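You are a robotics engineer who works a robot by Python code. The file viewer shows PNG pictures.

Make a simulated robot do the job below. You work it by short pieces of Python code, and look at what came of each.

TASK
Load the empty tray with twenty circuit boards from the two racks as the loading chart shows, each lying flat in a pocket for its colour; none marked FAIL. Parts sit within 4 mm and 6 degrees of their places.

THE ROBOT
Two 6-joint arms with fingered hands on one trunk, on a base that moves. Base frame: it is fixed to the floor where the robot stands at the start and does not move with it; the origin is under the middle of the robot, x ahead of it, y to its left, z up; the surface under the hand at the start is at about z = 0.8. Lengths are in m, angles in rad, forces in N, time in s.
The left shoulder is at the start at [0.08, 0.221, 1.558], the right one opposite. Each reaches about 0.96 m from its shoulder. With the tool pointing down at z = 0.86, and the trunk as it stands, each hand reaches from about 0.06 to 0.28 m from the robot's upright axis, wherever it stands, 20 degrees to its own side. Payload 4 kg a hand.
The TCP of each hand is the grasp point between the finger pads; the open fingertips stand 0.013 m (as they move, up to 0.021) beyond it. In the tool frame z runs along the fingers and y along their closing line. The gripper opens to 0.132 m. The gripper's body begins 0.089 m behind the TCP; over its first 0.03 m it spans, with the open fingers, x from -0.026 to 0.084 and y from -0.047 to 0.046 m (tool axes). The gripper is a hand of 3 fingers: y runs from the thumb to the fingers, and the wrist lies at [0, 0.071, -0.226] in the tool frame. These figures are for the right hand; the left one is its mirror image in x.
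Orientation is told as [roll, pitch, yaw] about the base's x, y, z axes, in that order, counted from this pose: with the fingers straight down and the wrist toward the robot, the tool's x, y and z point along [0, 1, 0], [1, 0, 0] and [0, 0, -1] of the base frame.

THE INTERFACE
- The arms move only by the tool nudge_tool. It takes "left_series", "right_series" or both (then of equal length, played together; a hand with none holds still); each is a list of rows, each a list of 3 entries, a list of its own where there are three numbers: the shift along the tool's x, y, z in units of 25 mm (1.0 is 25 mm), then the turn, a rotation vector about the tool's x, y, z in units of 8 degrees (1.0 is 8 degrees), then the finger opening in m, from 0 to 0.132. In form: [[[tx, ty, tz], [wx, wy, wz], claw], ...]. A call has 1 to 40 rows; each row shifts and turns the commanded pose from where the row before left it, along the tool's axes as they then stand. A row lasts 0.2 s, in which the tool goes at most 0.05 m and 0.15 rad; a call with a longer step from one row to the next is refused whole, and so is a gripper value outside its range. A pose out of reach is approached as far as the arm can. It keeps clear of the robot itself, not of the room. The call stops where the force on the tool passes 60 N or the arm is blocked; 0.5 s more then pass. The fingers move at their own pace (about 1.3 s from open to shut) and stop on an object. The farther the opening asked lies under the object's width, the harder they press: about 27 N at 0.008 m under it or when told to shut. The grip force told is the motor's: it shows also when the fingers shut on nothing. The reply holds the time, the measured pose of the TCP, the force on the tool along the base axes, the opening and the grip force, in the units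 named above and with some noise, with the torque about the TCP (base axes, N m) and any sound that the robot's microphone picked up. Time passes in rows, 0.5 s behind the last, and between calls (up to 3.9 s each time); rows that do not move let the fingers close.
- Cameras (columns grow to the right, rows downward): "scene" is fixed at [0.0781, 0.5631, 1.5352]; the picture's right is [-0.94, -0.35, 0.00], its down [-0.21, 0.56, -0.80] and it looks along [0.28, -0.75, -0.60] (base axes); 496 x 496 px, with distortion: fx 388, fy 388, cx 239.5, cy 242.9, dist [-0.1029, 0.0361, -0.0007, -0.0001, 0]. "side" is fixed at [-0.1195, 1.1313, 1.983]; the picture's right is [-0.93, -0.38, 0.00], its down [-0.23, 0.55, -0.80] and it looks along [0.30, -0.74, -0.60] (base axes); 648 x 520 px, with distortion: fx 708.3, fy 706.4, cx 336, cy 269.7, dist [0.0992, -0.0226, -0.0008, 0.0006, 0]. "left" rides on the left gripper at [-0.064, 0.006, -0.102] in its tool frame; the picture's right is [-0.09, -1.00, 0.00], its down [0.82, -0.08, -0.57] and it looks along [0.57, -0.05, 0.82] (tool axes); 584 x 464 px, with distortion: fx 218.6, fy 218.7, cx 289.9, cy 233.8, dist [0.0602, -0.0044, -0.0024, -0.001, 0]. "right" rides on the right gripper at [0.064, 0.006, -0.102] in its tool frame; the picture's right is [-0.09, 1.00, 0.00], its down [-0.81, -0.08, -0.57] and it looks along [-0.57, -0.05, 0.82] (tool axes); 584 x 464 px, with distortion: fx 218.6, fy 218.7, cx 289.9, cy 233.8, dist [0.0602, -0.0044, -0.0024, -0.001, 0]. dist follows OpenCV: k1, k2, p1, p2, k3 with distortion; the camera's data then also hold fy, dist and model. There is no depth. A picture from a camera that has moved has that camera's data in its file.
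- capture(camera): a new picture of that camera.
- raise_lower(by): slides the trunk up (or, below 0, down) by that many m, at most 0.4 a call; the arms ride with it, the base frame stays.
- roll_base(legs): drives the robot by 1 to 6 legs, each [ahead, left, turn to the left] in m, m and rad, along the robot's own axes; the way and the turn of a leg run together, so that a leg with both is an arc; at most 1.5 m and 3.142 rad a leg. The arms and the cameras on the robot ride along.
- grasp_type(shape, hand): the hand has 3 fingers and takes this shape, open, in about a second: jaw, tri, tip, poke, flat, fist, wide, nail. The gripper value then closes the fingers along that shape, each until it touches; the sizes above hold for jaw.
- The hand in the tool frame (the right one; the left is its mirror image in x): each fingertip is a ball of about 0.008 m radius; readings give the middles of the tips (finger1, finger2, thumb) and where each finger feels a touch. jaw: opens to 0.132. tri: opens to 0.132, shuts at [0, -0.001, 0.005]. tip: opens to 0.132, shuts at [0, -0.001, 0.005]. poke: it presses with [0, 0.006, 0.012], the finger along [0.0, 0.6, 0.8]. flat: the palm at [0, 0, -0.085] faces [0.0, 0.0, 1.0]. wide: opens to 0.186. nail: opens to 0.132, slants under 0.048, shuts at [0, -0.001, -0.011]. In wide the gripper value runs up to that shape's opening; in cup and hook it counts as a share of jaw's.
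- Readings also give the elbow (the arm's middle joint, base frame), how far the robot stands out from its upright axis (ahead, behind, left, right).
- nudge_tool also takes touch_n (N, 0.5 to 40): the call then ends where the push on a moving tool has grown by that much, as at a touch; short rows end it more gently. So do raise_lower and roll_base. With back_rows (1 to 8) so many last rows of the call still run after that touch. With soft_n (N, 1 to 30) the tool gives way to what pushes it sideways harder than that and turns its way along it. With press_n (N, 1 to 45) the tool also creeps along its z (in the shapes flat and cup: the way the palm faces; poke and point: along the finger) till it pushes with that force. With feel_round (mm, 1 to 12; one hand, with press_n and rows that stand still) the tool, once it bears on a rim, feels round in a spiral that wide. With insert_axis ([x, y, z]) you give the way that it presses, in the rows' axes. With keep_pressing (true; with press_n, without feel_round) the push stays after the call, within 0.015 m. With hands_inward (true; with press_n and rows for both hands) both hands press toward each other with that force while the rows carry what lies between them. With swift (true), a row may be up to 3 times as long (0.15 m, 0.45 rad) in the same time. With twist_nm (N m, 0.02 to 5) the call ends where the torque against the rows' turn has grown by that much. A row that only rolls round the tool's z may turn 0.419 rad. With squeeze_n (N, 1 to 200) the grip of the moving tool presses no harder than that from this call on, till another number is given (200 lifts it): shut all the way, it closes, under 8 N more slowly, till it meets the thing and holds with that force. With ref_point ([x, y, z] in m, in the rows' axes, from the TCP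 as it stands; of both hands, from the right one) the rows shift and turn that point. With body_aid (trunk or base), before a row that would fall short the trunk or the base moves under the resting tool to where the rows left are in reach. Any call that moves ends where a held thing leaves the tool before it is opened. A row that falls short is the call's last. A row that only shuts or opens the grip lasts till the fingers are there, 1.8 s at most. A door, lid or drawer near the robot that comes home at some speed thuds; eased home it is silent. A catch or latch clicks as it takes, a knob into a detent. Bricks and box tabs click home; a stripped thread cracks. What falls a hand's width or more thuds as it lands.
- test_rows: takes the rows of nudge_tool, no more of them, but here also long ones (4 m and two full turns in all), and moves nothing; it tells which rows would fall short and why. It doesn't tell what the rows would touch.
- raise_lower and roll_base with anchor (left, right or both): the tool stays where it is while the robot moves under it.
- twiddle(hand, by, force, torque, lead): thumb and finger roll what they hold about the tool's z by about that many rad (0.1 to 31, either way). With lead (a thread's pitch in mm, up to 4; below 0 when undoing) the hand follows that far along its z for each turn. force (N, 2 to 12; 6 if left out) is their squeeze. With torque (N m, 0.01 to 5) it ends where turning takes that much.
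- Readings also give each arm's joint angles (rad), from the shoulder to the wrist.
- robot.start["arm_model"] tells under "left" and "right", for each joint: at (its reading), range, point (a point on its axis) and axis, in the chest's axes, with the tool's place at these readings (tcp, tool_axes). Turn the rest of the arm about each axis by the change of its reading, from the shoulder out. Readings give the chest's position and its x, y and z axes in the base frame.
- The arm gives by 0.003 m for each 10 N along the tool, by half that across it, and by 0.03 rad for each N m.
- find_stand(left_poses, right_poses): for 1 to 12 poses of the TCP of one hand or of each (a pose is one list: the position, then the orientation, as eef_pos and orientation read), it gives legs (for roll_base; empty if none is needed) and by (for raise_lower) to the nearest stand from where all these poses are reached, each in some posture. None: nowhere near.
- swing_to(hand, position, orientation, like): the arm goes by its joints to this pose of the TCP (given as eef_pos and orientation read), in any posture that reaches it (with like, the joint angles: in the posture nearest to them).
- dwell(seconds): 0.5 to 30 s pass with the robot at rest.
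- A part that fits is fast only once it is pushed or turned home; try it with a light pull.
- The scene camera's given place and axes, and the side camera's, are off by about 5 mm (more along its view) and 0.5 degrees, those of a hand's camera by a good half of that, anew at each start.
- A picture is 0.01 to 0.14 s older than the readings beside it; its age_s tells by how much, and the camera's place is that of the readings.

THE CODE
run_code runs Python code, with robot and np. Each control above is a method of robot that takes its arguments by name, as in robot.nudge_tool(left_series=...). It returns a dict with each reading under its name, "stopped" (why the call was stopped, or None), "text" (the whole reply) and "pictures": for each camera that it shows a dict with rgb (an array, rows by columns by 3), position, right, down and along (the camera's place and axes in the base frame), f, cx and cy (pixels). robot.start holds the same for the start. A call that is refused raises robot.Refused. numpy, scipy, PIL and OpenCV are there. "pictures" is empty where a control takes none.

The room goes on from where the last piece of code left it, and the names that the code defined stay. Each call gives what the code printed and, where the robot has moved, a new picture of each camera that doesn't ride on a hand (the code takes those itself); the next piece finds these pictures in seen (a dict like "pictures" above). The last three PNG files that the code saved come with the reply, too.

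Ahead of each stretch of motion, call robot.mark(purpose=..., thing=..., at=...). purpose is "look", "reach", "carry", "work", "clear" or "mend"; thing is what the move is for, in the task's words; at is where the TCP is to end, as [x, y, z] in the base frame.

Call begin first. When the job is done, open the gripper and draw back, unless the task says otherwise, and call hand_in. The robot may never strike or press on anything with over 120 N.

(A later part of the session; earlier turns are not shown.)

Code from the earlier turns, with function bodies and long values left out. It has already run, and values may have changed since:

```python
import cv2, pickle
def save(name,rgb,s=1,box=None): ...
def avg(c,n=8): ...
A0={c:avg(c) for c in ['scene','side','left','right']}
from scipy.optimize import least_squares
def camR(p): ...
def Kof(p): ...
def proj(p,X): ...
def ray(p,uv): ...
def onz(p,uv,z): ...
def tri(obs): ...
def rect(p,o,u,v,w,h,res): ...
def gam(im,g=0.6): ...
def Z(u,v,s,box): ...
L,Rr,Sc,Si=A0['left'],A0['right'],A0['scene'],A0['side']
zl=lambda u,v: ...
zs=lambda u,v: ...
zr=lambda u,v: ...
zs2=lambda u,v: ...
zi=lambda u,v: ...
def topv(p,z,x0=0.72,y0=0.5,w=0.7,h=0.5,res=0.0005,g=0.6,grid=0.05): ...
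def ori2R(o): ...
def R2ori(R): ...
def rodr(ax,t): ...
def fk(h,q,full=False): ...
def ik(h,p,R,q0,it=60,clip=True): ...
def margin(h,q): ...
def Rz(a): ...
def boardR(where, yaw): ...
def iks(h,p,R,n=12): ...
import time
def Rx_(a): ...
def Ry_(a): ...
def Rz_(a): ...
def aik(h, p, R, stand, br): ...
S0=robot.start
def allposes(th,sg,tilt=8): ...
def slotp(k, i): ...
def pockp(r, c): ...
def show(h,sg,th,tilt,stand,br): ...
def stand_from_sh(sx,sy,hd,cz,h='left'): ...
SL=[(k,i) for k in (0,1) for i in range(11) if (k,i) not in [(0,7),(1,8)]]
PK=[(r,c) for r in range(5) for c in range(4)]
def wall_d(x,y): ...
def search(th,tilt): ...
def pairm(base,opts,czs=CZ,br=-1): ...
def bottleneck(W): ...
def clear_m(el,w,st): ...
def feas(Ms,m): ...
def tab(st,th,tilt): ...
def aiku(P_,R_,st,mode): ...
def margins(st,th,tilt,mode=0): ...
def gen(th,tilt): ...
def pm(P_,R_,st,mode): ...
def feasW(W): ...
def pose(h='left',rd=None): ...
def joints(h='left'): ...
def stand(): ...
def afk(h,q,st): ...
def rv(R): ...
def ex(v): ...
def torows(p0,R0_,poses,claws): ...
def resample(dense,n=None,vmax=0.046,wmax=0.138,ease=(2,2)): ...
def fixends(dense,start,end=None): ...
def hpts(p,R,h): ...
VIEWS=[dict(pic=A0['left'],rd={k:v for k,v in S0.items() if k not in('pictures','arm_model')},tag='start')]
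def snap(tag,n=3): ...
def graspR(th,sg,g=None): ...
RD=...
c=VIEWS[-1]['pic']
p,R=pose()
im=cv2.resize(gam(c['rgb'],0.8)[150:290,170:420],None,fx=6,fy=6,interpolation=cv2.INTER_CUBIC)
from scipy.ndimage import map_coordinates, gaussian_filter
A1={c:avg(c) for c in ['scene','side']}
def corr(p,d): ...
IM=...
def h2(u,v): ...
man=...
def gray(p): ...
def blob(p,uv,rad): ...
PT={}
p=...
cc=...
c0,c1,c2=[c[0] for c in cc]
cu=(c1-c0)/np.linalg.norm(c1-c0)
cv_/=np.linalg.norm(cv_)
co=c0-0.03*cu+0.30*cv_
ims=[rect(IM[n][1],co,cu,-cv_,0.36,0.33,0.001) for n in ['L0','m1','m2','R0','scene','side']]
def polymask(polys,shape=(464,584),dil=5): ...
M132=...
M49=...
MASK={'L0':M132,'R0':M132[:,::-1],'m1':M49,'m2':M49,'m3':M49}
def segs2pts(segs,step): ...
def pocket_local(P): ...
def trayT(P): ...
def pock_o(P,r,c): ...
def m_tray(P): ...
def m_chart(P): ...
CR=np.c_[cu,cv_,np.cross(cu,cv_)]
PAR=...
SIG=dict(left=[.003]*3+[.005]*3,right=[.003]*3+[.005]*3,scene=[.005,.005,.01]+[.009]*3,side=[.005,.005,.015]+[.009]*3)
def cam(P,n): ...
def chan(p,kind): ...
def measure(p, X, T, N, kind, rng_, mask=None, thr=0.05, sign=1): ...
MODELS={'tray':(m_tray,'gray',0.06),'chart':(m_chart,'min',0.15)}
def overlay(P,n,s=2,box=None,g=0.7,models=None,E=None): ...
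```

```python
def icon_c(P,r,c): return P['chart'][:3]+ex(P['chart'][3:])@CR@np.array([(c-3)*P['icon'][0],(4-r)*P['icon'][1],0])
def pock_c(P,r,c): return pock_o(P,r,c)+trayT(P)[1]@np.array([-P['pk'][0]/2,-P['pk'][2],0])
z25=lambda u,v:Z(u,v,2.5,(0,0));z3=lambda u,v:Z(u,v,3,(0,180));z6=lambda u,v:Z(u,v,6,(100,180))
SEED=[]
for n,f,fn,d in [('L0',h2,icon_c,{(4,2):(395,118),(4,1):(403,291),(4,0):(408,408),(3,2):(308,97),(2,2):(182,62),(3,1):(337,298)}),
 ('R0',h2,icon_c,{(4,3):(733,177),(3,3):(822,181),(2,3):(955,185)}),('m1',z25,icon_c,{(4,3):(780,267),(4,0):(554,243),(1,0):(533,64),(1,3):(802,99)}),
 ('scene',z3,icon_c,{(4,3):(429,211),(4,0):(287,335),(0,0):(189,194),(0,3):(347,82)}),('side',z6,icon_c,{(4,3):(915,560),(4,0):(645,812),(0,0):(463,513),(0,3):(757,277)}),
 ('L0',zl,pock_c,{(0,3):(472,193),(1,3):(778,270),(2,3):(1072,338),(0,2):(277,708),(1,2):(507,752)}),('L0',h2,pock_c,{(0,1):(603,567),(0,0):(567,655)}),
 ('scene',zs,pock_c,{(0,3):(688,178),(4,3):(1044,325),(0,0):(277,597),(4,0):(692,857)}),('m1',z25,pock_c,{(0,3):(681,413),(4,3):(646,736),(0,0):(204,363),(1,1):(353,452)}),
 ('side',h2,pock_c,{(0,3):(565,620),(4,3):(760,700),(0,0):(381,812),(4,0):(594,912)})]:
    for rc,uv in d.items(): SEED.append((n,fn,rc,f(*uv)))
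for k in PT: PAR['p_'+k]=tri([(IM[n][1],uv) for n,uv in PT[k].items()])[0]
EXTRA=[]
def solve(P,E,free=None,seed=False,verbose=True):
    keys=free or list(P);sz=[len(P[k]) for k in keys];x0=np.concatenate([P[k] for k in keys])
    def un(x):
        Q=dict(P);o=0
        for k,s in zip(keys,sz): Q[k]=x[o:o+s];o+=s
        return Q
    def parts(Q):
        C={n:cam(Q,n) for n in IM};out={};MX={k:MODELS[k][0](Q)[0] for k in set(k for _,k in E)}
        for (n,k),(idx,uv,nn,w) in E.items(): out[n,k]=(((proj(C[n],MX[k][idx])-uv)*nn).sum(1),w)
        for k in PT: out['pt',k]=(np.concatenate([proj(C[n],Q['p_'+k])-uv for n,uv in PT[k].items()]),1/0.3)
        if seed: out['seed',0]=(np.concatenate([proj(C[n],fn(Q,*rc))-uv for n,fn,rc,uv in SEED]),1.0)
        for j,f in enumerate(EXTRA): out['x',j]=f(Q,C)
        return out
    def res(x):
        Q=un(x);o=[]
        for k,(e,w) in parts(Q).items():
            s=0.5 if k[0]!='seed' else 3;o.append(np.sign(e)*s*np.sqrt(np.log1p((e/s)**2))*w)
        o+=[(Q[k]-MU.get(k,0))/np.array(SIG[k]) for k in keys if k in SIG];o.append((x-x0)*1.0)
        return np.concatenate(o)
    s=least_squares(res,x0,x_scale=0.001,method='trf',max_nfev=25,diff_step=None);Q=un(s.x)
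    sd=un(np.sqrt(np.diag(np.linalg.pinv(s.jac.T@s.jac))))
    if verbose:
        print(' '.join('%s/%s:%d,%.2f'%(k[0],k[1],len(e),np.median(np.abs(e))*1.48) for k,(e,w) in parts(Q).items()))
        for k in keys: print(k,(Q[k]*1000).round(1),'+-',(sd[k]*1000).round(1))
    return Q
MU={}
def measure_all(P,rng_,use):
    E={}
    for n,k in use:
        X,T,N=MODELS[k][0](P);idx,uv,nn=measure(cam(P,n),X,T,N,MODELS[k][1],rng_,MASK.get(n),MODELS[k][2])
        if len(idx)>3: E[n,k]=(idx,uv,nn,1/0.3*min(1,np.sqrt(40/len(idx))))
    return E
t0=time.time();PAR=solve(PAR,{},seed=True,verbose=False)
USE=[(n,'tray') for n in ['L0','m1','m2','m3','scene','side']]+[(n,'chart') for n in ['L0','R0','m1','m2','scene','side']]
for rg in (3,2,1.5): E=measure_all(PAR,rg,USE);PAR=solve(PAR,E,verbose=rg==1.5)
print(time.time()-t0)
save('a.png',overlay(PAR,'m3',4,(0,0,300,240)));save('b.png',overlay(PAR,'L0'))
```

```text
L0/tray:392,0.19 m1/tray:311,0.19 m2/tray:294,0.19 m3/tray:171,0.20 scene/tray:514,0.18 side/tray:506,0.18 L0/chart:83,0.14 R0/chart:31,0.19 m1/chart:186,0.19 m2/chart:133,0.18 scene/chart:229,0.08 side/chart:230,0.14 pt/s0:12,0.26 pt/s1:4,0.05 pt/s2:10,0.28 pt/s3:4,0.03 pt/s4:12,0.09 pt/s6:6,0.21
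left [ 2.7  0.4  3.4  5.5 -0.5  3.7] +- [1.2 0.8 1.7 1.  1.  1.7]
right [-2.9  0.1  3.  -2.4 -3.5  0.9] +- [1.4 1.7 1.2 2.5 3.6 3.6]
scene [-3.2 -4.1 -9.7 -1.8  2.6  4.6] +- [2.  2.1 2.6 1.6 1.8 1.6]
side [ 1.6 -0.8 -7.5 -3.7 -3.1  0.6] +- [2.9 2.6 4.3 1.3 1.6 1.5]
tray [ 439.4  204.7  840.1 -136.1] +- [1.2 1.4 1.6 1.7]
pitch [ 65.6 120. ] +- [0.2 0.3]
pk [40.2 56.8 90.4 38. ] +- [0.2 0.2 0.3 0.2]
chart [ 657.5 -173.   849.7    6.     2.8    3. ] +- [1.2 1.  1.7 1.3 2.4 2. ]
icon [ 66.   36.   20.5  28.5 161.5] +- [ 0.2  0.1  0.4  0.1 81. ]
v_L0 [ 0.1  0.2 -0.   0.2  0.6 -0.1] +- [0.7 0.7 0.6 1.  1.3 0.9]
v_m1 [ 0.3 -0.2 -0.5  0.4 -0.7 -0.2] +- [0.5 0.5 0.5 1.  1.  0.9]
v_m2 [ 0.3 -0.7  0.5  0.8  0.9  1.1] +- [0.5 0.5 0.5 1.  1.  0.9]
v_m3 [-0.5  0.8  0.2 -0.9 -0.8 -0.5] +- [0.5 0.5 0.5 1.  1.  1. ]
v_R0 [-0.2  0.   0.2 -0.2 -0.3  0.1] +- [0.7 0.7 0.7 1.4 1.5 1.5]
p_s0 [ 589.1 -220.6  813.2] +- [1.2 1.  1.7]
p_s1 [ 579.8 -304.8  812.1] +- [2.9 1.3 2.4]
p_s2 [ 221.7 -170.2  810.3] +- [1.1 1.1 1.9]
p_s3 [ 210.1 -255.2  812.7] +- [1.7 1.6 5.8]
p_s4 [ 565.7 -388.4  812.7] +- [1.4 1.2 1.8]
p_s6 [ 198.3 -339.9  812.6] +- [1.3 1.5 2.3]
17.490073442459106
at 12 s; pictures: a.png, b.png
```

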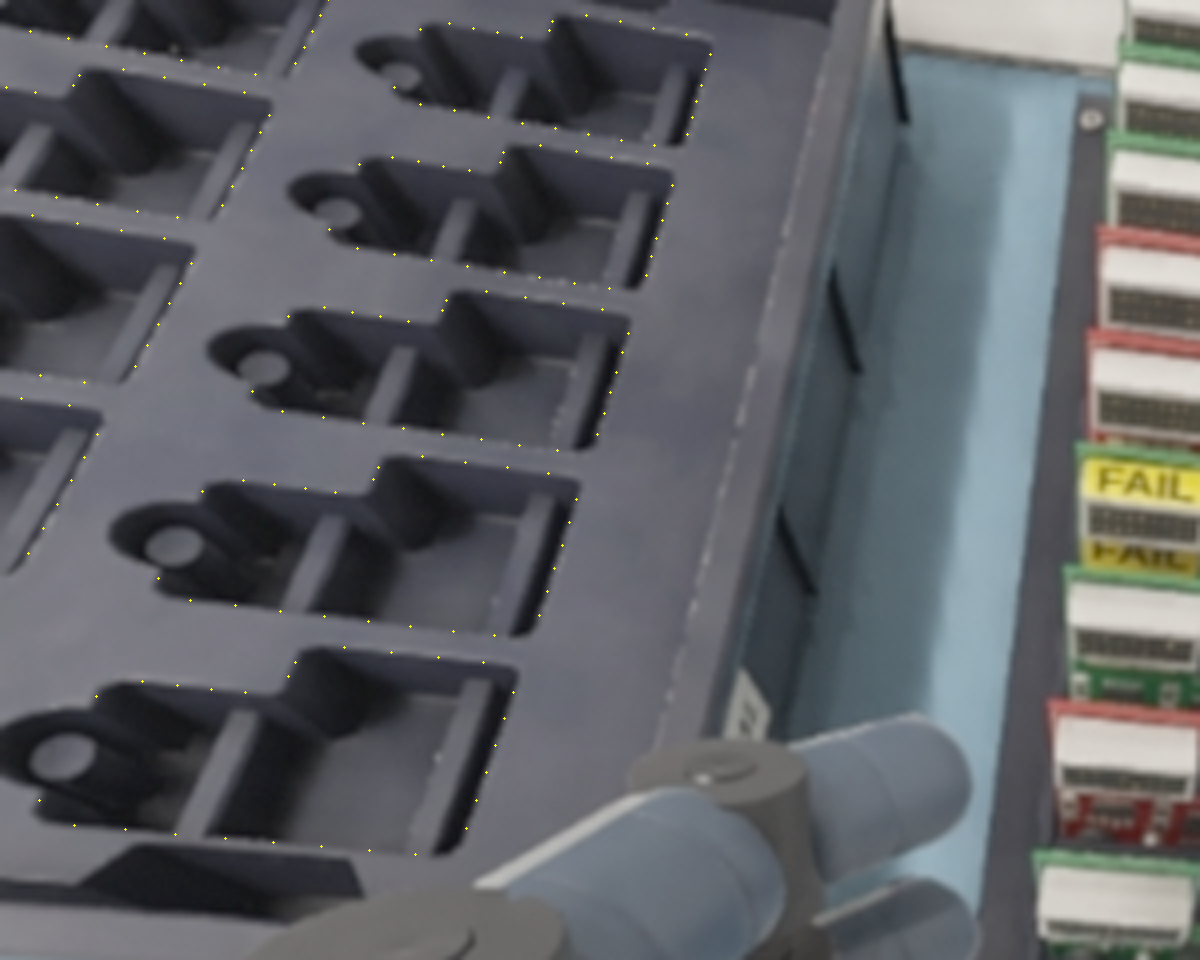

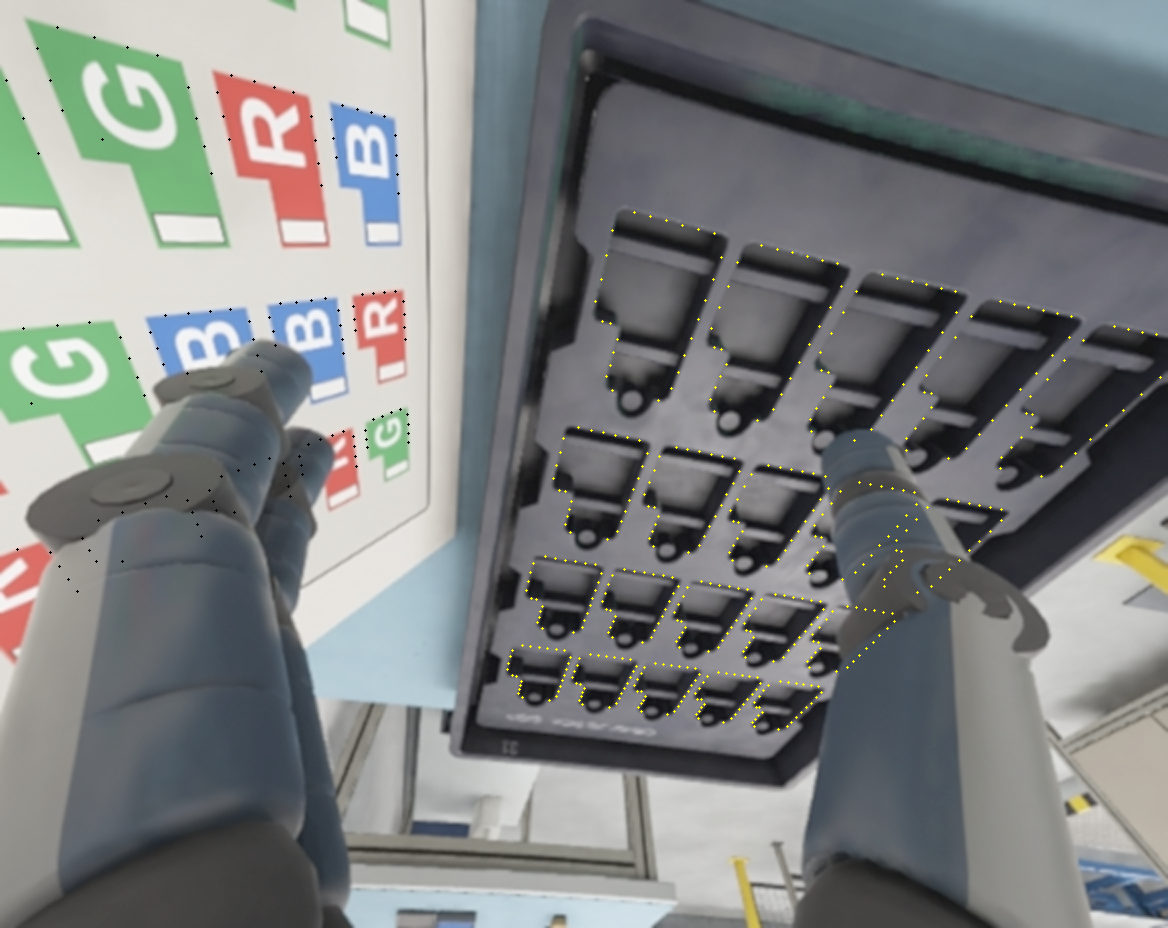

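```python
CM=np.array([[-0.093,-0.9957,0.0],[0.8149,-0.0765,-0.5745],[0.572,-0.0535,0.8185]]);u_,s_,vt_=np.linalg.svd(CM);CM=u_@vt_
CP=np.array([-0.064,0.006,-0.102])
def toolcam(pic,d,h='left'):
    q=dict(pic);M=CM.copy();c=CP.copy()
    if h=='right': M=M*[-1,1,1];M[0]*=-1;c[0]*=-1
    q['position']=c;q['right'],q['down'],q['along']=M;return corr(q,d)
def tipview(pic,tips,d,h,box,s):
    c=toolcam(pic,d,h);im=cv2.resize(gam(pic['rgb'],0.7)[box[1]:box[3],box[0]:box[2]],None,fx=s,fy=s,interpolation=cv2.INTER_CUBIC)
    for cc_,col in [(toolcam(pic,np.zeros(6),h),(255,0,0)),(c,(255,255,0))]:
      for X in np.array(tips):
        d_=X-c['position'];d_/=np.linalg.norm(d_);e1=np.cross(d_,[0,0,1]);e1/=np.linalg.norm(e1);e2=np.cross(d_,e1)
        a=np.linspace(0,2*np.pi,40)
        for u in proj(cc_,X+0.008*(np.cos(a)[:,None]*e1+np.sin(a)[:,None]*e2)): cv2.circle(im,tuple(((u-box[:2]+.5)*s-.5).round().astype(int)),1,col,-1)
    return im
a=np.hstack([tipview(A0['left'],S0['left_fingertips'],PAR['left'],'left',b,7) for b in [(100,160,190,260),(390,160,480,260)]])
b=np.hstack([tipview(A0['right'],S0['right_fingertips'],PAR['right'],'right',b,7) for b in [(104,160,194,260),(394,160,484,260)]])
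save('a.png',np.vstack([a,b]))
save('b.png',tipview(VIEWS[3]['pic'],RD['left_fingertips'],PAR['left'],'left',(170,150,420,290),6))
```

```text
at 12 s; pictures: a.png, b.png
```

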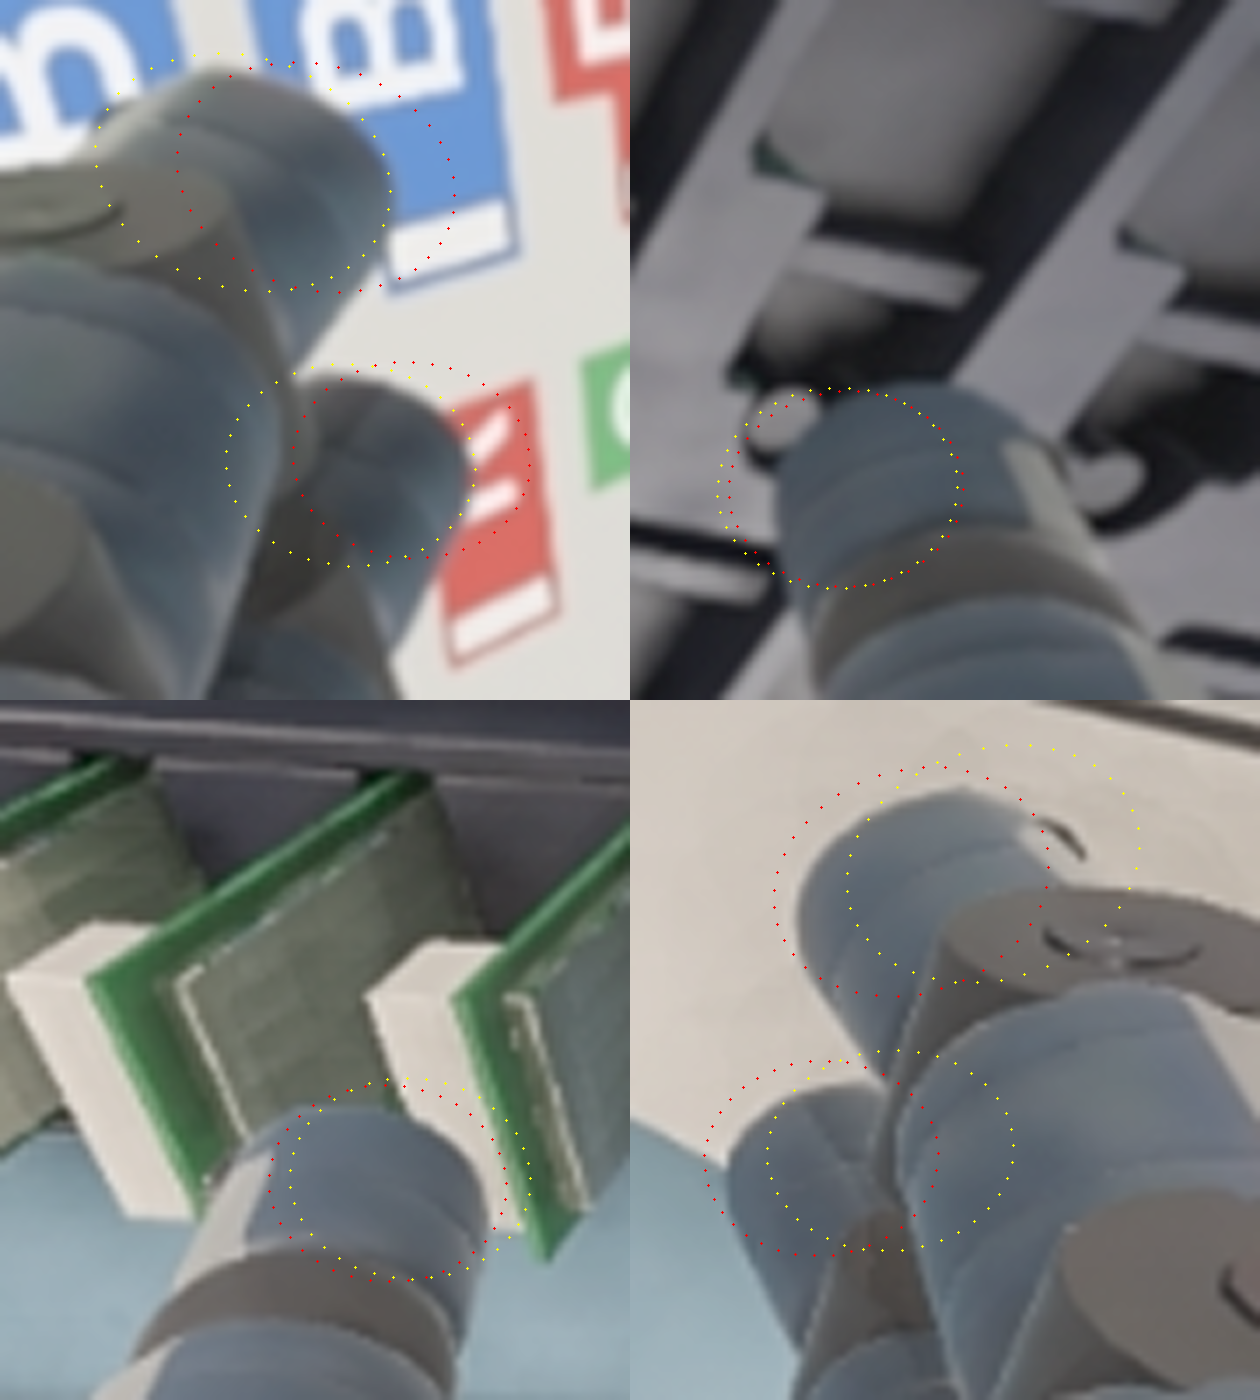

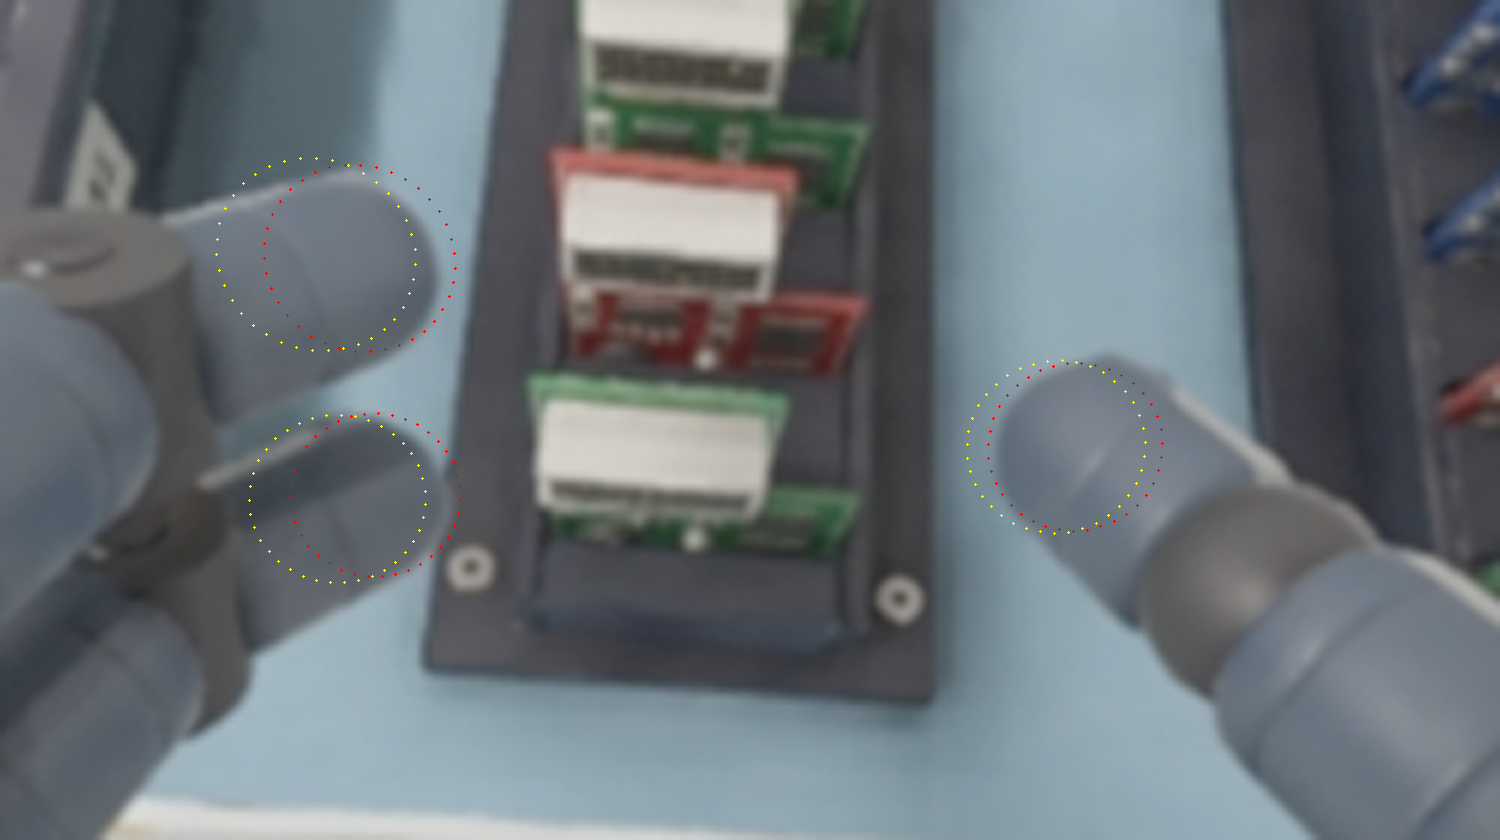

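```python
TIPOBS=[]
def addtip(h,pic,tip,pts,s,box,off=(0,0)):
    for u,v in pts: TIPOBS.append((h,pic,np.array(tip),Z(u-off[0],v-off[1],s,box)))
tl,tr,t3=S0['left_fingertips'],S0['right_fingertips'],VIEWS[3]['rd']['left_fingertips']
addtip('left',L,tl[0],[(392,200),(370,140),(300,88)],7,(100,160));addtip('left',L,tl[1],[(467,470),(445,415),(390,385)],7,(100,160));addtip('left',L,tl[2],[(777,490),(800,435),(860,392)],7,(390,160),(630,0))
addtip('right',Rr,tr[2],[(488,1215),(465,1155),(400,1112)],7,(104,160),(0,700));addtip('right',Rr,tr[0],[(797,920),(820,855),(890,808)],7,(394,160),(630,700));addtip('right',Rr,tr[1],[(727,1165),(750,1115),(800,1090)],7,(394,160),(630,700))
addtip('left',L,t3[0],[(436,275),(415,210),(360,176),(400,340)],6,(170,150));addtip('left',L,t3[1],[(444,500),(425,447),(375,420),(410,565)],6,(170,150));addtip('left',L,t3[2],[(997,455),(1020,395),(1065,366),(1020,515)],6,(170,150))
_rays={}
for j,(h,pic,tip,uv) in enumerate(TIPOBS):
    c=toolcam(pic,np.zeros(6),h);_rays[j]=camR(c)@ray(c,uv)[0]
def tipres(Q,C):
    cs={h:toolcam(L,Q[h],h) for h in('left','right')};Ms={h:camR(cs[h]) for h in cs};e=[]
    for j,(h,pic,tip,uv) in enumerate(TIPOBS):
        d=Ms[h].T@_rays[j];e.append(np.linalg.norm(np.cross(tip+[0,0,Q['tip'][1]]-cs[h]['position'],d))-Q['tip'][0])
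    return np.array(e)*1000,1/0.6
EXTRA[:]=[tipres];PAR['tip']=np.array([0.008,0]);SIG['tip']=[0.001,0.0007];MU['tip']=np.array([0.008,0])
PAR['icon'][4]=0.021;SIG['icon']=[1,1,1,1,0.001];MU['icon']=PAR['icon'].copy()
for n in IM:
    if 'v_'+n in SIG: SIG['v_'+n]=[.0012]*3+[.002]*3
E=measure_all(PAR,1.5,USE);PAR=solve(PAR,E);print(tipres(PAR,None)[0])
c3=cam(PAR,'m3');c2=cam(PAR,'m2');c1=cam(PAR,'m1')
save('a.png',gam(c2['rgb'],0.8),10,(245,180,315,290));save('b.png',gam(c1['rgb'],0.8),10,(330,240,400,330))
```

```text
L0/tray:392,0.19 m1/tray:311,0.18 m2/tray:294,0.19 m3/tray:171,0.21 scene/tray:514,0.18 side/tray:506,0.18 L0/chart:82,0.17 R0/chart:31,0.15 m1/chart:181,0.18 m2/chart:129,0.18 scene/chart:222,0.03 side/chart:220,0.13 pt/s0:12,0.25 pt/s1:4,0.04 pt/s2:10,0.26 pt/s3:4,0.04 pt/s4:12,0.07 pt/s6:6,0.21 x/0:30,0.54
left [ 0.6 -0.5  6.3  5.5 -0.6  3.8] +- [0.3 0.5 1.  1.2 1.2 1.7]
right [ 0.2 -2.3  2.9 -2.2 -2.3  0.6] +- [0.7 0.6 0.9 2.6 3.6 3.1]
scene [-5.5 -2.2 -9.2 -2.2  2.2  4.5] +- [1.8 1.8 2.6 1.5 1.8 1.5]
side [-0.3  0.7 -7.4 -4.2 -3.5  0.4] +- [2.8 2.5 4.5 1.3 1.6 1.5]
tray [ 441.6  206.4  837.6 -135.9] +- [0.8 1.1 1.1 1.6]
pitch [ 65.6 120.1] +- [0.2 0.3]
pk [40.2 56.9 90.4 38. ] +- [0.2 0.2 0.3 0.2]
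chart [ 659.9 -171.3  847.1    6.2    1.9    3.5] +- [1.  0.8 1.1 1.3 2.5 2. ]
icon [66.  36.  25.3 28.6 21. ] +- [0.2 0.1 1.8 0.1 1. ]
v_L0 [-0.3  1.  -0.2  0.2  0.8 -0.4] +- [0.8 0.8 0.7 1.2 1.5 1.1]
v_m1 [ 0.5 -0.5 -0.8  0.3 -0.8 -0.5] +- [0.7 0.7 0.7 1.3 1.2 1.1]
v_m2 [ 0.5 -1.   0.5  0.9  0.8  0.9] +- [0.8 0.8 0.7 1.2 1.2 1.1]
v_m3 [-0.4  0.7  0.3 -0.5 -0.8 -0.2] +- [0.7 0.8 0.7 1.3 1.2 1.2]
v_R0 [-1.2 -0.5  1.2 -0.3 -0.9  0.1] +- [0.9 0.8 0.8 1.9 1.9 1.9]
p_s0 [ 591.5 -219.   810.6] +- [0.9 0.8 1.2]
p_s1 [ 582.1 -303.2  809.6] +- [2.8 1.1 2.1]
p_s2 [ 223.9 -168.6  807.9] +- [0.9 0.7 1.4]
p_s3 [ 212.6 -253.8  808.9] +- [1.6 1.4 6. ]
p_s4 [ 568.2 -386.9  810.1] +- [1.1 1.1 1.3]
p_s6 [ 200.5 -338.3  810.1] +- [1.1 1.4 2. ]
tip [ 7.9 -0.2] +- [0.3 0.6]
[-0.033 -0.354 -0.88  -0.792 -0.381 -0.453 -0.762 -0.289  0.665  0.068 -0.14   0.097  0.16   0.011 -0.572  0.072  0.464  0.066  0.4    0.067 -0.628  0.294
  0.417  0.891  0.667 -0.58  -0.048  0.209  0.479 -0.057]
at 12 s; pictures: a.png, b.png
```

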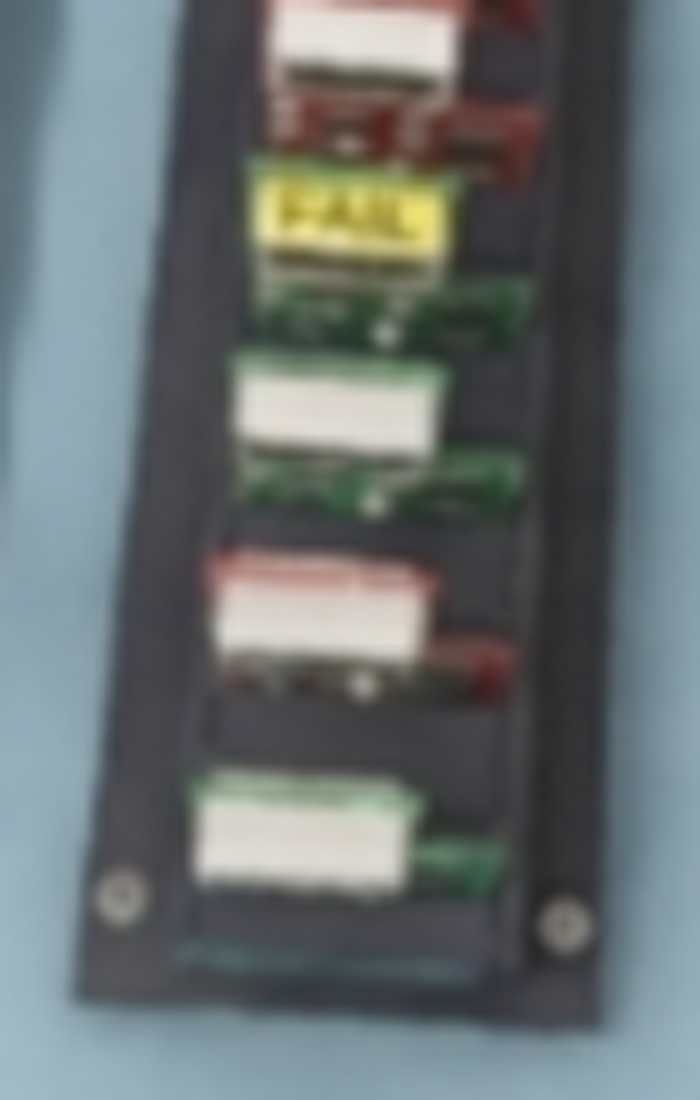

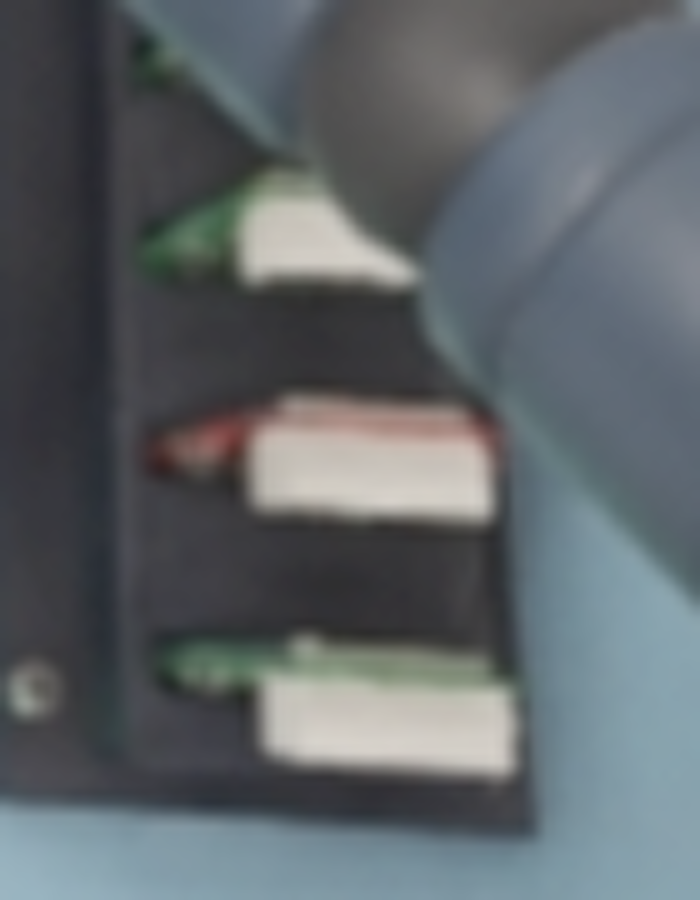

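```python
# board frame: origin at PCB parts face, top end, middle of narrow part
PAR['brd']=np.array([0.037,0.0016,0.032,0.001,0.012,0.011,0.040,0.053]) # wn,t,wc,c0,cl,hc,ls,W
PAR['rk0']=np.array([0.583,-0.256,np.radians(-7.8)]);PAR['rk1']=np.array([0.56,-0.425,np.radians(-7.8)]);PAR['rkz']=np.array([0.887,0.038])
def slotT(P,k,i):
    x,y,yw=P['rk%d'%k];R=boardR('rack',yw);o=np.array([x,y,P['rkz'][0]])+R[:,2]*P['rkz'][1]*i
    d=P.get('b%d_%d'%(k,i))
    if d is not None:
        R2=R@ex([d[2],0,0]);o=o+R@[d[0],0,d[1]]+(R2-R)@[0,0.07,0];R=R2
    return o,R
def bpt(P,name):
    wn,t,wc,c0,cl,hc,ls,W=P['brd']
    return np.array(dict(pl=(-wn/2,0,-t),pr=(wn/2,0,-t),ml=(-wn/2,0,-t/2),mr=(wn/2,0,-t/2),bl=(-wc/2,-c0,0),br=(wc/2,-c0,0),fl=(-wc/2,-c0,hc),fr=(wc/2,-c0,hc),dl=(-wc/2,-c0-cl,hc),dr=(wc/2,-c0-cl,hc),st=(W-wn/2,-ls,-t))[name])
BO=[]
def addb(n,s,box,k,i,**d):
    for nm,uv in d.items(): BO.append((n,k,i,nm,Z(*uv,s,box)))
    key='b%d_%d'%(k,i)
    if key not in PAR: PAR[key]=np.zeros(3);SIG[key]=[0.0005,0.0005,0.015]
addb('m3',8,(230,130),0,10,pl=(224,660),pr=(574,689),bl=(243,692),br=(551,715),fl=(236,784),fr=(546,806),dl=(245,838),dr=(533,852),st=(668,817))
addb('m3',8,(230,130),0,9,pl=(255,358),pr=(585,389),bl=(274,393),br=(562,418),fl=(271,480),fr=(557,503),dl=(279,539),dr=(546,562),st=(679,555))
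addb('m3',8,(230,130),0,8,pl=(286,90),pr=(598,120),bl=(301,125),br=(575,153),fl=(298,205),fr=(571,233),dl=(305,277),dr=(558,302),st=(681,326))
addb('m2',10,(245,180),0,10,pr=(425,795),bl=(200,808),br=(412,820),fl=(196,880),fr=(408,892),st=(508,845))
addb('m2',10,(245,180),0,9,pl=(210,555),pr=(438,571),bl=(219,585),br=(428,598),fl=(216,650),fr=(424,662),st=(517,642))
addb('m1',10,(330,240),0,10,br=(516,706),fr=(515,778),dl=(262,758),pr=(525,682))
addb('m1',10,(330,240),0,9,br=(495,450),fr=(494,524),dl=(250,508),pr=(507,425))
addb('R0',6,(100,130),0,0,ml=(1010,455),mr=(1012,680),fl=(920,455),fr=(930,650),dl=(937,410))
addb('R0',6,(100,130),0,1,ml=(718,445),mr=(755,672),fl=(637,445),fr=(675,642),dl=(668,398),st=(830,618))
addb('R0',6,(100,130),0,2,ml=(418,432),mr=(492,662),fl=(338,432),dl=(385,386),st=(614,605))
addb('R0',6,(100,130),1,0,mr=(1024,1310),fr=(968,1288),dl=(975,1146))
addb('R0',6,(100,130),1,2,ml=(660,1210),mr=(682,1305),fl=(602,1207),fr=(622,1286),dl=(632,1140))
addb('m1',6,(320,110),1,7,pr=(964,816),br=(950,826),fr=(958,862),dl=(797,858))
addb('m1',6,(320,110),1,2,pr=(833,272),br=(823,285),fr=(828,312))
addb('m1',6,(320,110),0,0,pl=(187,43),pr=(288,51))
addb('m1',6,(320,110),0,5,pl=(194,527),pr=(323,534))
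addb('m3',2,(0,0),1,10,pr=(1009,464),fr=(1002,492),dl=(901,494));addb('m3',2,(0,0),1,9,pr=(988,387),pl=(911,380));addb('m3',2,(0,0),1,5,pr=(925,151),pl=(861,148))
def bres(Q,C):
    e=[]
    for n,k,i,nm,uv in BO:
        o,R=slotT(Q,k,i);e.append(proj(C[n],o+R@bpt(Q,nm))-uv)
    return np.concatenate(e),1/0.5
EXTRA[:]=[tipres,bres]
fr=['brd','rk0','rk1','rkz']
PAR=solve(PAR,{},free=fr,verbose=False);PAR=solve(PAR,{},free=fr,verbose=False)
PAR=solve(PAR,E)
```

```text
L0/tray:392,0.21 m1/tray:311,0.19 m2/tray:294,0.20 m3/tray:171,0.25 scene/tray:514,0.19 side/tray:506,0.18 L0/chart:82,0.17 R0/chart:31,0.16 m1/chart:181,0.18 m2/chart:129,0.18 scene/chart:222,0.03 side/chart:220,0.14 pt/s0:12,0.31 pt/s1:4,0.01 pt/s2:10,0.22 pt/s3:4,0.00 pt/s4:12,0.10 pt/s6:6,0.19 x/0:30,0.52 x/1:180,0.35
left [ 0.6 -0.4  6.4  5.9 -0.5  3.7] +- [0.3 0.5 1.  1.2 1.2 1.7]
right [ 0.3 -2.4  2.8 -3.3 -2.6  0.9] +- [0.6 0.6 0.9 2.2 3.2 2.6]
scene [-5.2 -2.2 -9.2 -2.1  1.9  4.3] +- [1.8 1.8 2.6 1.5 1.8 1.5]
side [ 0.   0.7 -7.4 -4.1 -3.7  0.2] +- [2.8 2.4 4.5 1.3 1.6 1.5]
tray [ 441.6  206.3  837.6 -135.6] +- [0.8 1.1 1.1 1.6]
pitch [ 65.7 120. ] +- [0.2 0.3]
pk [40.2 56.9 90.4 38. ] +- [0.2 0.2 0.3 0.2]
chart [ 659.9 -171.3  847.3    5.6    2.2    3.5] +- [1.  0.8 1.1 1.3 2.4 2. ]
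icon [66.  36.  25.3 28.5 21. ] +- [0.2 0.1 1.8 0.1 1. ]
v_L0 [-0.3  0.9 -0.3  0.1  0.9 -0.6] +- [0.8 0.8 0.7 1.2 1.5 1.1]
v_m1 [ 0.7 -0.7 -0.7  0.  -0.9 -0.9] +- [0.7 0.7 0.7 1.2 1.2 1. ]
v_m2 [ 0.5 -1.   0.5  0.8  0.9  0.8] +- [0.7 0.7 0.7 1.2 1.2 1.1]
v_m3 [-0.5  1.   0.4  0.1 -0.8  0.5] +- [0.7 0.7 0.6 1.2 1.2 1.1]
v_R0 [-1.2 -0.5  1.  -0.5 -1.   0.2] +- [0.9 0.8 0.8 1.8 1.9 1.8]
p_s0 [ 591.5 -219.1  810.7] +- [0.9 0.8 1.2]
p_s1 [ 582.4 -303.4  809.5] +- [2.8 1.1 2.1]
p_s2 [ 223.8 -168.6  808.1] +- [0.9 0.7 1.4]
p_s3 [ 213.  -254.2  806.7] +- [1.5 1.3 5.4]
p_s4 [ 568.1 -386.9  810.2] +- [1.  1.1 1.2]
p_s6 [ 200.6 -338.3  810.3] +- [1.1 1.3 1.9]
tip [ 7.9 -0.2] +- [0.3 0.6]
brd [36.   2.4 31.8  2.9 13.5 10.5 36.9 52.6] +- [0.3 0.3 0.2 0.3 0.3 0.2 0.7 0.4]
rk0 [ 578.8 -252.  -134.9] +- [1.  0.9 2.4]
rk1 [ 555.5 -421.1 -135.6] +- [1.2 1.3 3.3]
rkz [892.3  36.1] +- [1.1 0.1]
b0_10 [-0.   0.   6.3] +- [0.3 0.4 8.8]
b0_9 [-0.  -0.1  6.3] +- [0.3 0.4 8.6]
b0_8 [0.  0.1 5.4] +- [0.3 0.4 8.7]
b0_0 [-0.1 -0.   1.7] +- [0.4 0.5 9.5]
b0_1 [ 0.  -0.1  3. ] +- [0.3 0.4 8.6]
b0_2 [0.1 0.1 2.3] +- [0.3 0.4 8.5]
b1_0 [-0.  -0.   1.8] +- [ 0.5  0.5 10.9]
b1_2 [-0.1 -0.   0.6] +- [0.4 0.5 9.9]
b1_7 [ 0.  -0.1 -3.5] +- [ 0.4  0.5 10.2]
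b0_5 [-0. -0. -0.] +- [ 0.4  0.5 10.7]
b1_10 [-0.1 -0.1  1. ] +- [ 0.4  0.5 10.3]
b1_9 [0.3 0.1 6. ] +- [ 0.4  0.5 10.3]
b1_5 [-0.1  0.1  6.6] +- [ 0.4  0.5 11.3]
at 12 s; pictures: none, as the robot has not moved
```

```python
pickle.dump(PAR,open('par.pkl','wb'))
LB=0.086
def box_sil(lo,hi,cl,nper=0.004,skip=()):
    # silhouette edges of a box for a camera at cl (box frame): points, tangents, outward directions
    Pp=[];T=[];O=[];lo=np.array(lo);hi=np.array(hi)
    vis=lambda ax,sd:(cl[ax]>hi[ax]) if sd else (cl[ax]<lo[ax])
    for ax in range(3):
        j,k=[q for q in range(3) if q!=ax]
        for sj in(0,1):
            for sk in(0,1):
                if vis(j,sj)==vis(k,sk) or (ax,sj,sk) in skip: continue
                n=max(1,int((hi[ax]-lo[ax]-0.003)/nper))
                for f in (np.arange(n)+.5)/n:
                    x=np.zeros(3);x[ax]=lo[ax]+0.0015+f*(hi[ax]-lo[ax]-0.003);x[j]=(lo,hi)[sj][j];x[k]=(lo,hi)[sk][k]
                    o=np.zeros(3);o[j]=2*sj-1;o[k]=2*sk-1
                    t=np.eye(3)[ax];d=x-cl;m=np.cross(t,d);m*=np.sign(m@o);Pp.append(x);T.append(t);O.append(m/np.linalg.norm(m))
    return np.array(Pp),np.array(T),np.array(O)
def conn_box(P): wn,t,wc,c0,cl,hc,ls,W=P['brd'];return (-wc/2,-c0-cl,0),(wc/2,-c0,hc)
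INRACK=set(SL);FILLED={}
def rack_edges(P,c,maxd=0.3):
    out=[]
    for k,i in INRACK:
        o,R=slotT(P,k,i);cl=R.T@(c['position']-o)
        if np.linalg.norm(cl)>maxd: continue
        x,t,m=box_sil(*conn_box(P),cl,skip=[(0,0,1),(0,0,0)] if np.linalg.norm(cl)>0.17 else ());out.append((o+x@R.T,t@R.T,np.cross(m,t)@R.T))
    return [np.concatenate(z) for z in zip(*out)] if out else None
def tray_edges(P,c,skip=(),maxd=0.4):
    X,T,N=m_tray(P);n=len(X)//20;keep=np.repeat([rc not in skip for rc in PK],n)&(np.linalg.norm(X-c['position'],axis=1)<maxd)
    return X[keep],T[keep],N[keep]
def fit_cam(c0,sets,mask,sig=(0.002,0.004),ranges=(3,2,1.5),pts=(),verbose=True):
    # sets: functions cam->(X,T,N,kind,thr,sign)
    d=np.zeros(6);sg=np.array([sig[0]]*3+[sig[1]]*3) if len(sig)==2 else np.array(sig)
    for rg in ranges:
        c=corr(c0,d);M=[]
        for f in sets:
            z=f(c)
            if z is None or len(z[0])==0: continue
            X,T,N,kind,thr,sign=z;idx,uv,nn=measure(c,X,T,N,kind,rg,mask,thr,sign)
            if len(idx): M.append((X[idx],uv,nn,min(1,np.sqrt(50/len(idx)))/0.35))
        def res(d):
            c=corr(c0,d);o=[]
            for X,uv,nn,w in M:
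                e=((proj(c,X)-uv)*nn).sum(1);s=rg/3;o.append(np.sign(e)*s*np.sqrt(np.log1p((e/s)**2))*w)
            return np.concatenate(o+[d/sg])
        s=least_squares(res,d,x_scale=0.001);d=s.x
    c=corr(c0,d);cov=np.linalg.inv(s.jac.T@s.jac)
    info=[(len(X),round(1.48*float(np.median(np.abs(((proj(c,X)-uv)*nn).sum(1)))),2)) for X,uv,nn,w in M]
    if verbose: print('   fit',info,'d',(d*1000).round(1),'sd',(np.sqrt(np.diag(cov))*1000).round(1))
    return c,M,cov
def cam2tool(c):
    t=toolcam(c,PAR['left']);R=camR(c).T@camR(t);return c['position']-R@t['position'],R
def tool2cam(pic,p,R):
    t=toolcam(pic,PAR['left']);q=dict(pic);q['position']=p+R@t['position'];q['right'],q['down'],q['along']=camR(t)@R.T;return q
def addk(z,*a): return None if z is None else (*z,*a)
def draw(c,Ms,box,s,g=0.7):
    im=cv2.resize(gam(c['rgb'],g)[box[1]:box[3],box[0]:box[2]],None,fx=s,fy=s,interpolation=cv2.INTER_CUBIC)
    for cc_,M in Ms:
        for X,uv,nn,w in M:
            for u,v in zip(proj(cc_,X),uv):
                cv2.circle(im,tuple(((v-box[:2]+.5)*s-.5).round().astype(int)),1,(255,0,255),-1);cv2.circle(im,tuple(((u-box[:2]+.5)*s-.5).round().astype(int)),1,(255,255,0),-1)
    return im
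c0=corr(VIEWS[3]['pic'],PAR['left'])
c,M,cov=fit_cam(c0,[lambda c:addk(rack_edges(PAR,c),'min',0.15,-1),lambda c:addk(tray_edges(PAR,c),'gray',0.06,1)],M49)
print(cam2tool(c)[0]*1000,R2ori(cam2tool(c)[1]),cam2tool(c3)[0]*1000,pose()[0])
save('a.png',draw(c,[(c,M)],(230,60,520,270),5))
# rib, rim heights
c3=cam(PAR,'m3');cL=cam(PAR,'L0');z4=lambda u,v:Z(u,v,4,(0,0))
print('post',tri([(c3,z4(402,77)),(cL,zl(228,602))]),tri([(c3,z4(338,214)),(cL,zl(473,654))]))
o,Rt=trayT(PAR)
loc=lambda X,r,c_:(Rt.T@(X-pock_o(PAR,r,c_))*1000).round(1)
print(loc(tri([(c3,z4(338,214)),(cL,zl(473,654))])[0],1,3))
for z in (0.827,0.829,0.831): print(z,[loc(onz(c3,z4(*uv),z)[0],4,3) for uv in [(230,712),(256,714),(466,679),(492,681),(62,755)]],[loc(onz(cL,zl(*uv),z)[0],0,3) for uv in [(346,490),(336,516),(436,258),(420,288)]])
```

```text
fit [(86, 0.33), (70, 0.2)] d [ 0.   1.2  0.3  0.5 -1.5  0.6] sd [0.2 0.2 0.2 1.1 0.6 0.4]
[ 189.713 -204.725  952.459] [-0.946  0.     1.437] [ 190.109 -204.394  952.669] [ 0.191 -0.204  0.952]
post (array([0.548, 0.016, 0.832]), [array([-0.5, -0.2]), array([-0. , -0.4])]) (array([0.483, 0.026, 0.832]), [array([-0.4, -0.2]), array([-0. , -0.3])])
[-0.1  6.6 -5.6]
0.827 [array([ 19.8, -18.2, -10.6]), array([ 20. , -24.1, -10.6]), array([ 37.5, -69.7, -10.6]), array([ 37.8, -76.3, -10.6]), array([  2.7,  12.6, -10.6])] [array([-20.3, -25.5, -10.6]), array([-20.2, -18.9, -10.6]), array([-20.9, -76.9, -10.6]), array([-19.9, -70.8, -10.6])]
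0.829 [array([ 18.7, -20.3,  -8.6]), array([ 18.9, -26.2,  -8.6]), array([ 36.3, -71.3,  -8.6]), array([ 36.5, -77.8,  -8.6]), array([ 1.8, 10.3, -8.6])] [array([-19.6, -26.2,  -8.6]), array([-19.6, -19.6,  -8.6]), array([-20.3, -77.2,  -8.6]), array([-19.3, -71.1,  -8.6])]
0.831 [array([ 17.6, -22.3,  -6.6]), array([ 17.8, -28.2,  -6.6]), array([ 35. , -72.9,  -6.6]), array([ 35.3, -79.4,  -6.6]), array([ 0.8,  7.9, -6.6])] [array([-19. , -26.8,  -6.6]), array([-18.9, -20.2,  -6.6]), array([-19.6, -77.4,  -6.6]), array([-18.7, -71.4,  -6.6])]
at 12 s; pictures: a.png
```

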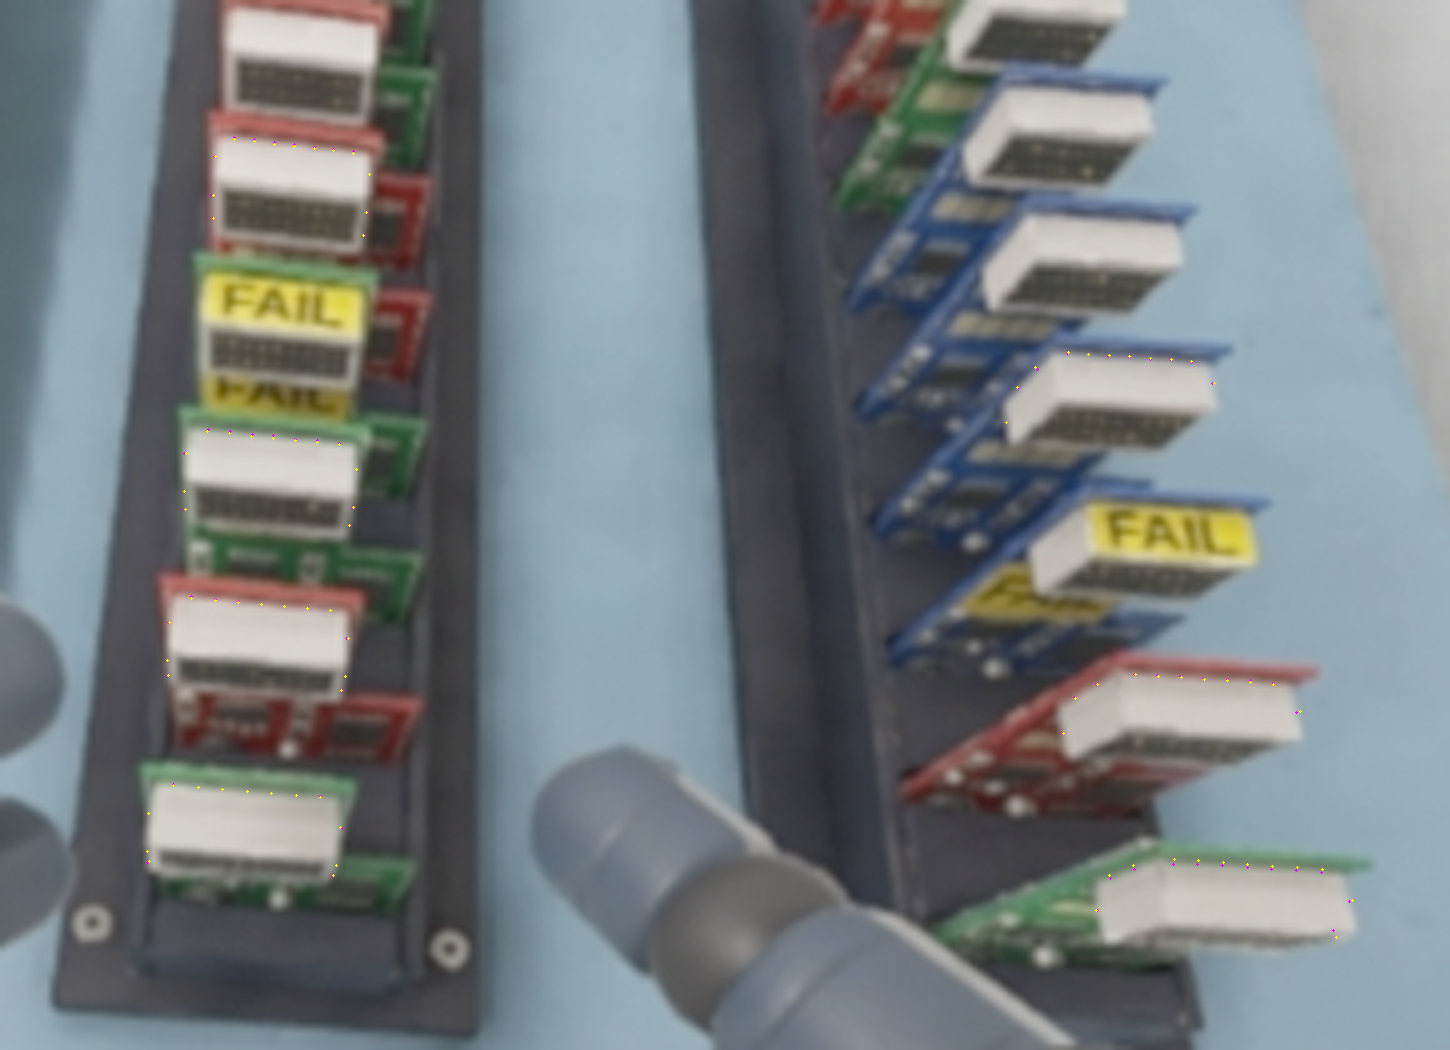

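```python
tc=toolcam(L,PAR['left'])
def onx(c,uv,x): d=ray(c,uv)[0];return (c['position']+d*(x-c['position'][0])/d[0])
print('A joints 49',onx(tc,h2(365,385),-0.0225),onx(tc,h2(205,478),-0.0245),'outer',onx(tc,h2(313,392),-0.022),onx(tc,h2(112,495),-0.024))
print('A joints 132',onx(tc,h2(212,381),-0.0225),onx(tc,h2(132,487),-0.0245))
print('thumb joints 49',onx(tc,h2(755,495),-0.002),onx(tc,h2(940,578),-0.012),onx(tc,h2(1015,615),-0.010))
def trayview(c,z,s0,a0,w,h,res=0.0004,g=0.6):
    o,R=trayT(PAR);im=gam(rect(c,o+R@[s0,a0,0]+[0,0,z],-R[:,1],-R[:,0],w,h,res),g).copy()
    for r,c_ in PK:
        q=R.T@(pock_o(PAR,r,c_)-o);w_,W_,Lp,ls=PAR['pk']
        pl=np.array([(-w_/2,0),(-w_/2,-Lp),(W_-w_/2,-Lp),(W_-w_/2,-ls),(w_/2,-ls),(w_/2,0)])+q[:2]
        if z==0: cv2.polylines(im,[np.c_[(a0-pl[:,1])/res,(s0-pl[:,0])/res].round().astype(np.int32)],True,(255,255,0),1)
    for s in np.arange(-0.2,0.23,0.01):
        v=int(round((s0-s)/res));cv2.line(im,(0,v),(8,v),(255,0,0),1);cv2.putText(im,'%d'%round(s*1000),(10,v+4),0,0.35,(255,255,0),1)
    return im
ims=[trayview(cam(PAR,n),0.028,0.23,-0.2,0.16,0.44) for n in ['L0','m1','scene']]
save('a.png',np.hstack(ims))
```

```text
A joints 49 [-0.022  0.042 -0.019] [-0.025  0.047 -0.052] outer [-0.022  0.05  -0.023] [-0.024  0.054 -0.056]
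A joints 132 [-0.022  0.066 -0.023] [-0.025  0.053 -0.055]
thumb joints 49 [-0.002 -0.041 -0.017] [-0.012 -0.055 -0.049] [-0.01  -0.064 -0.053]
at 12 s; pictures: a.png
```

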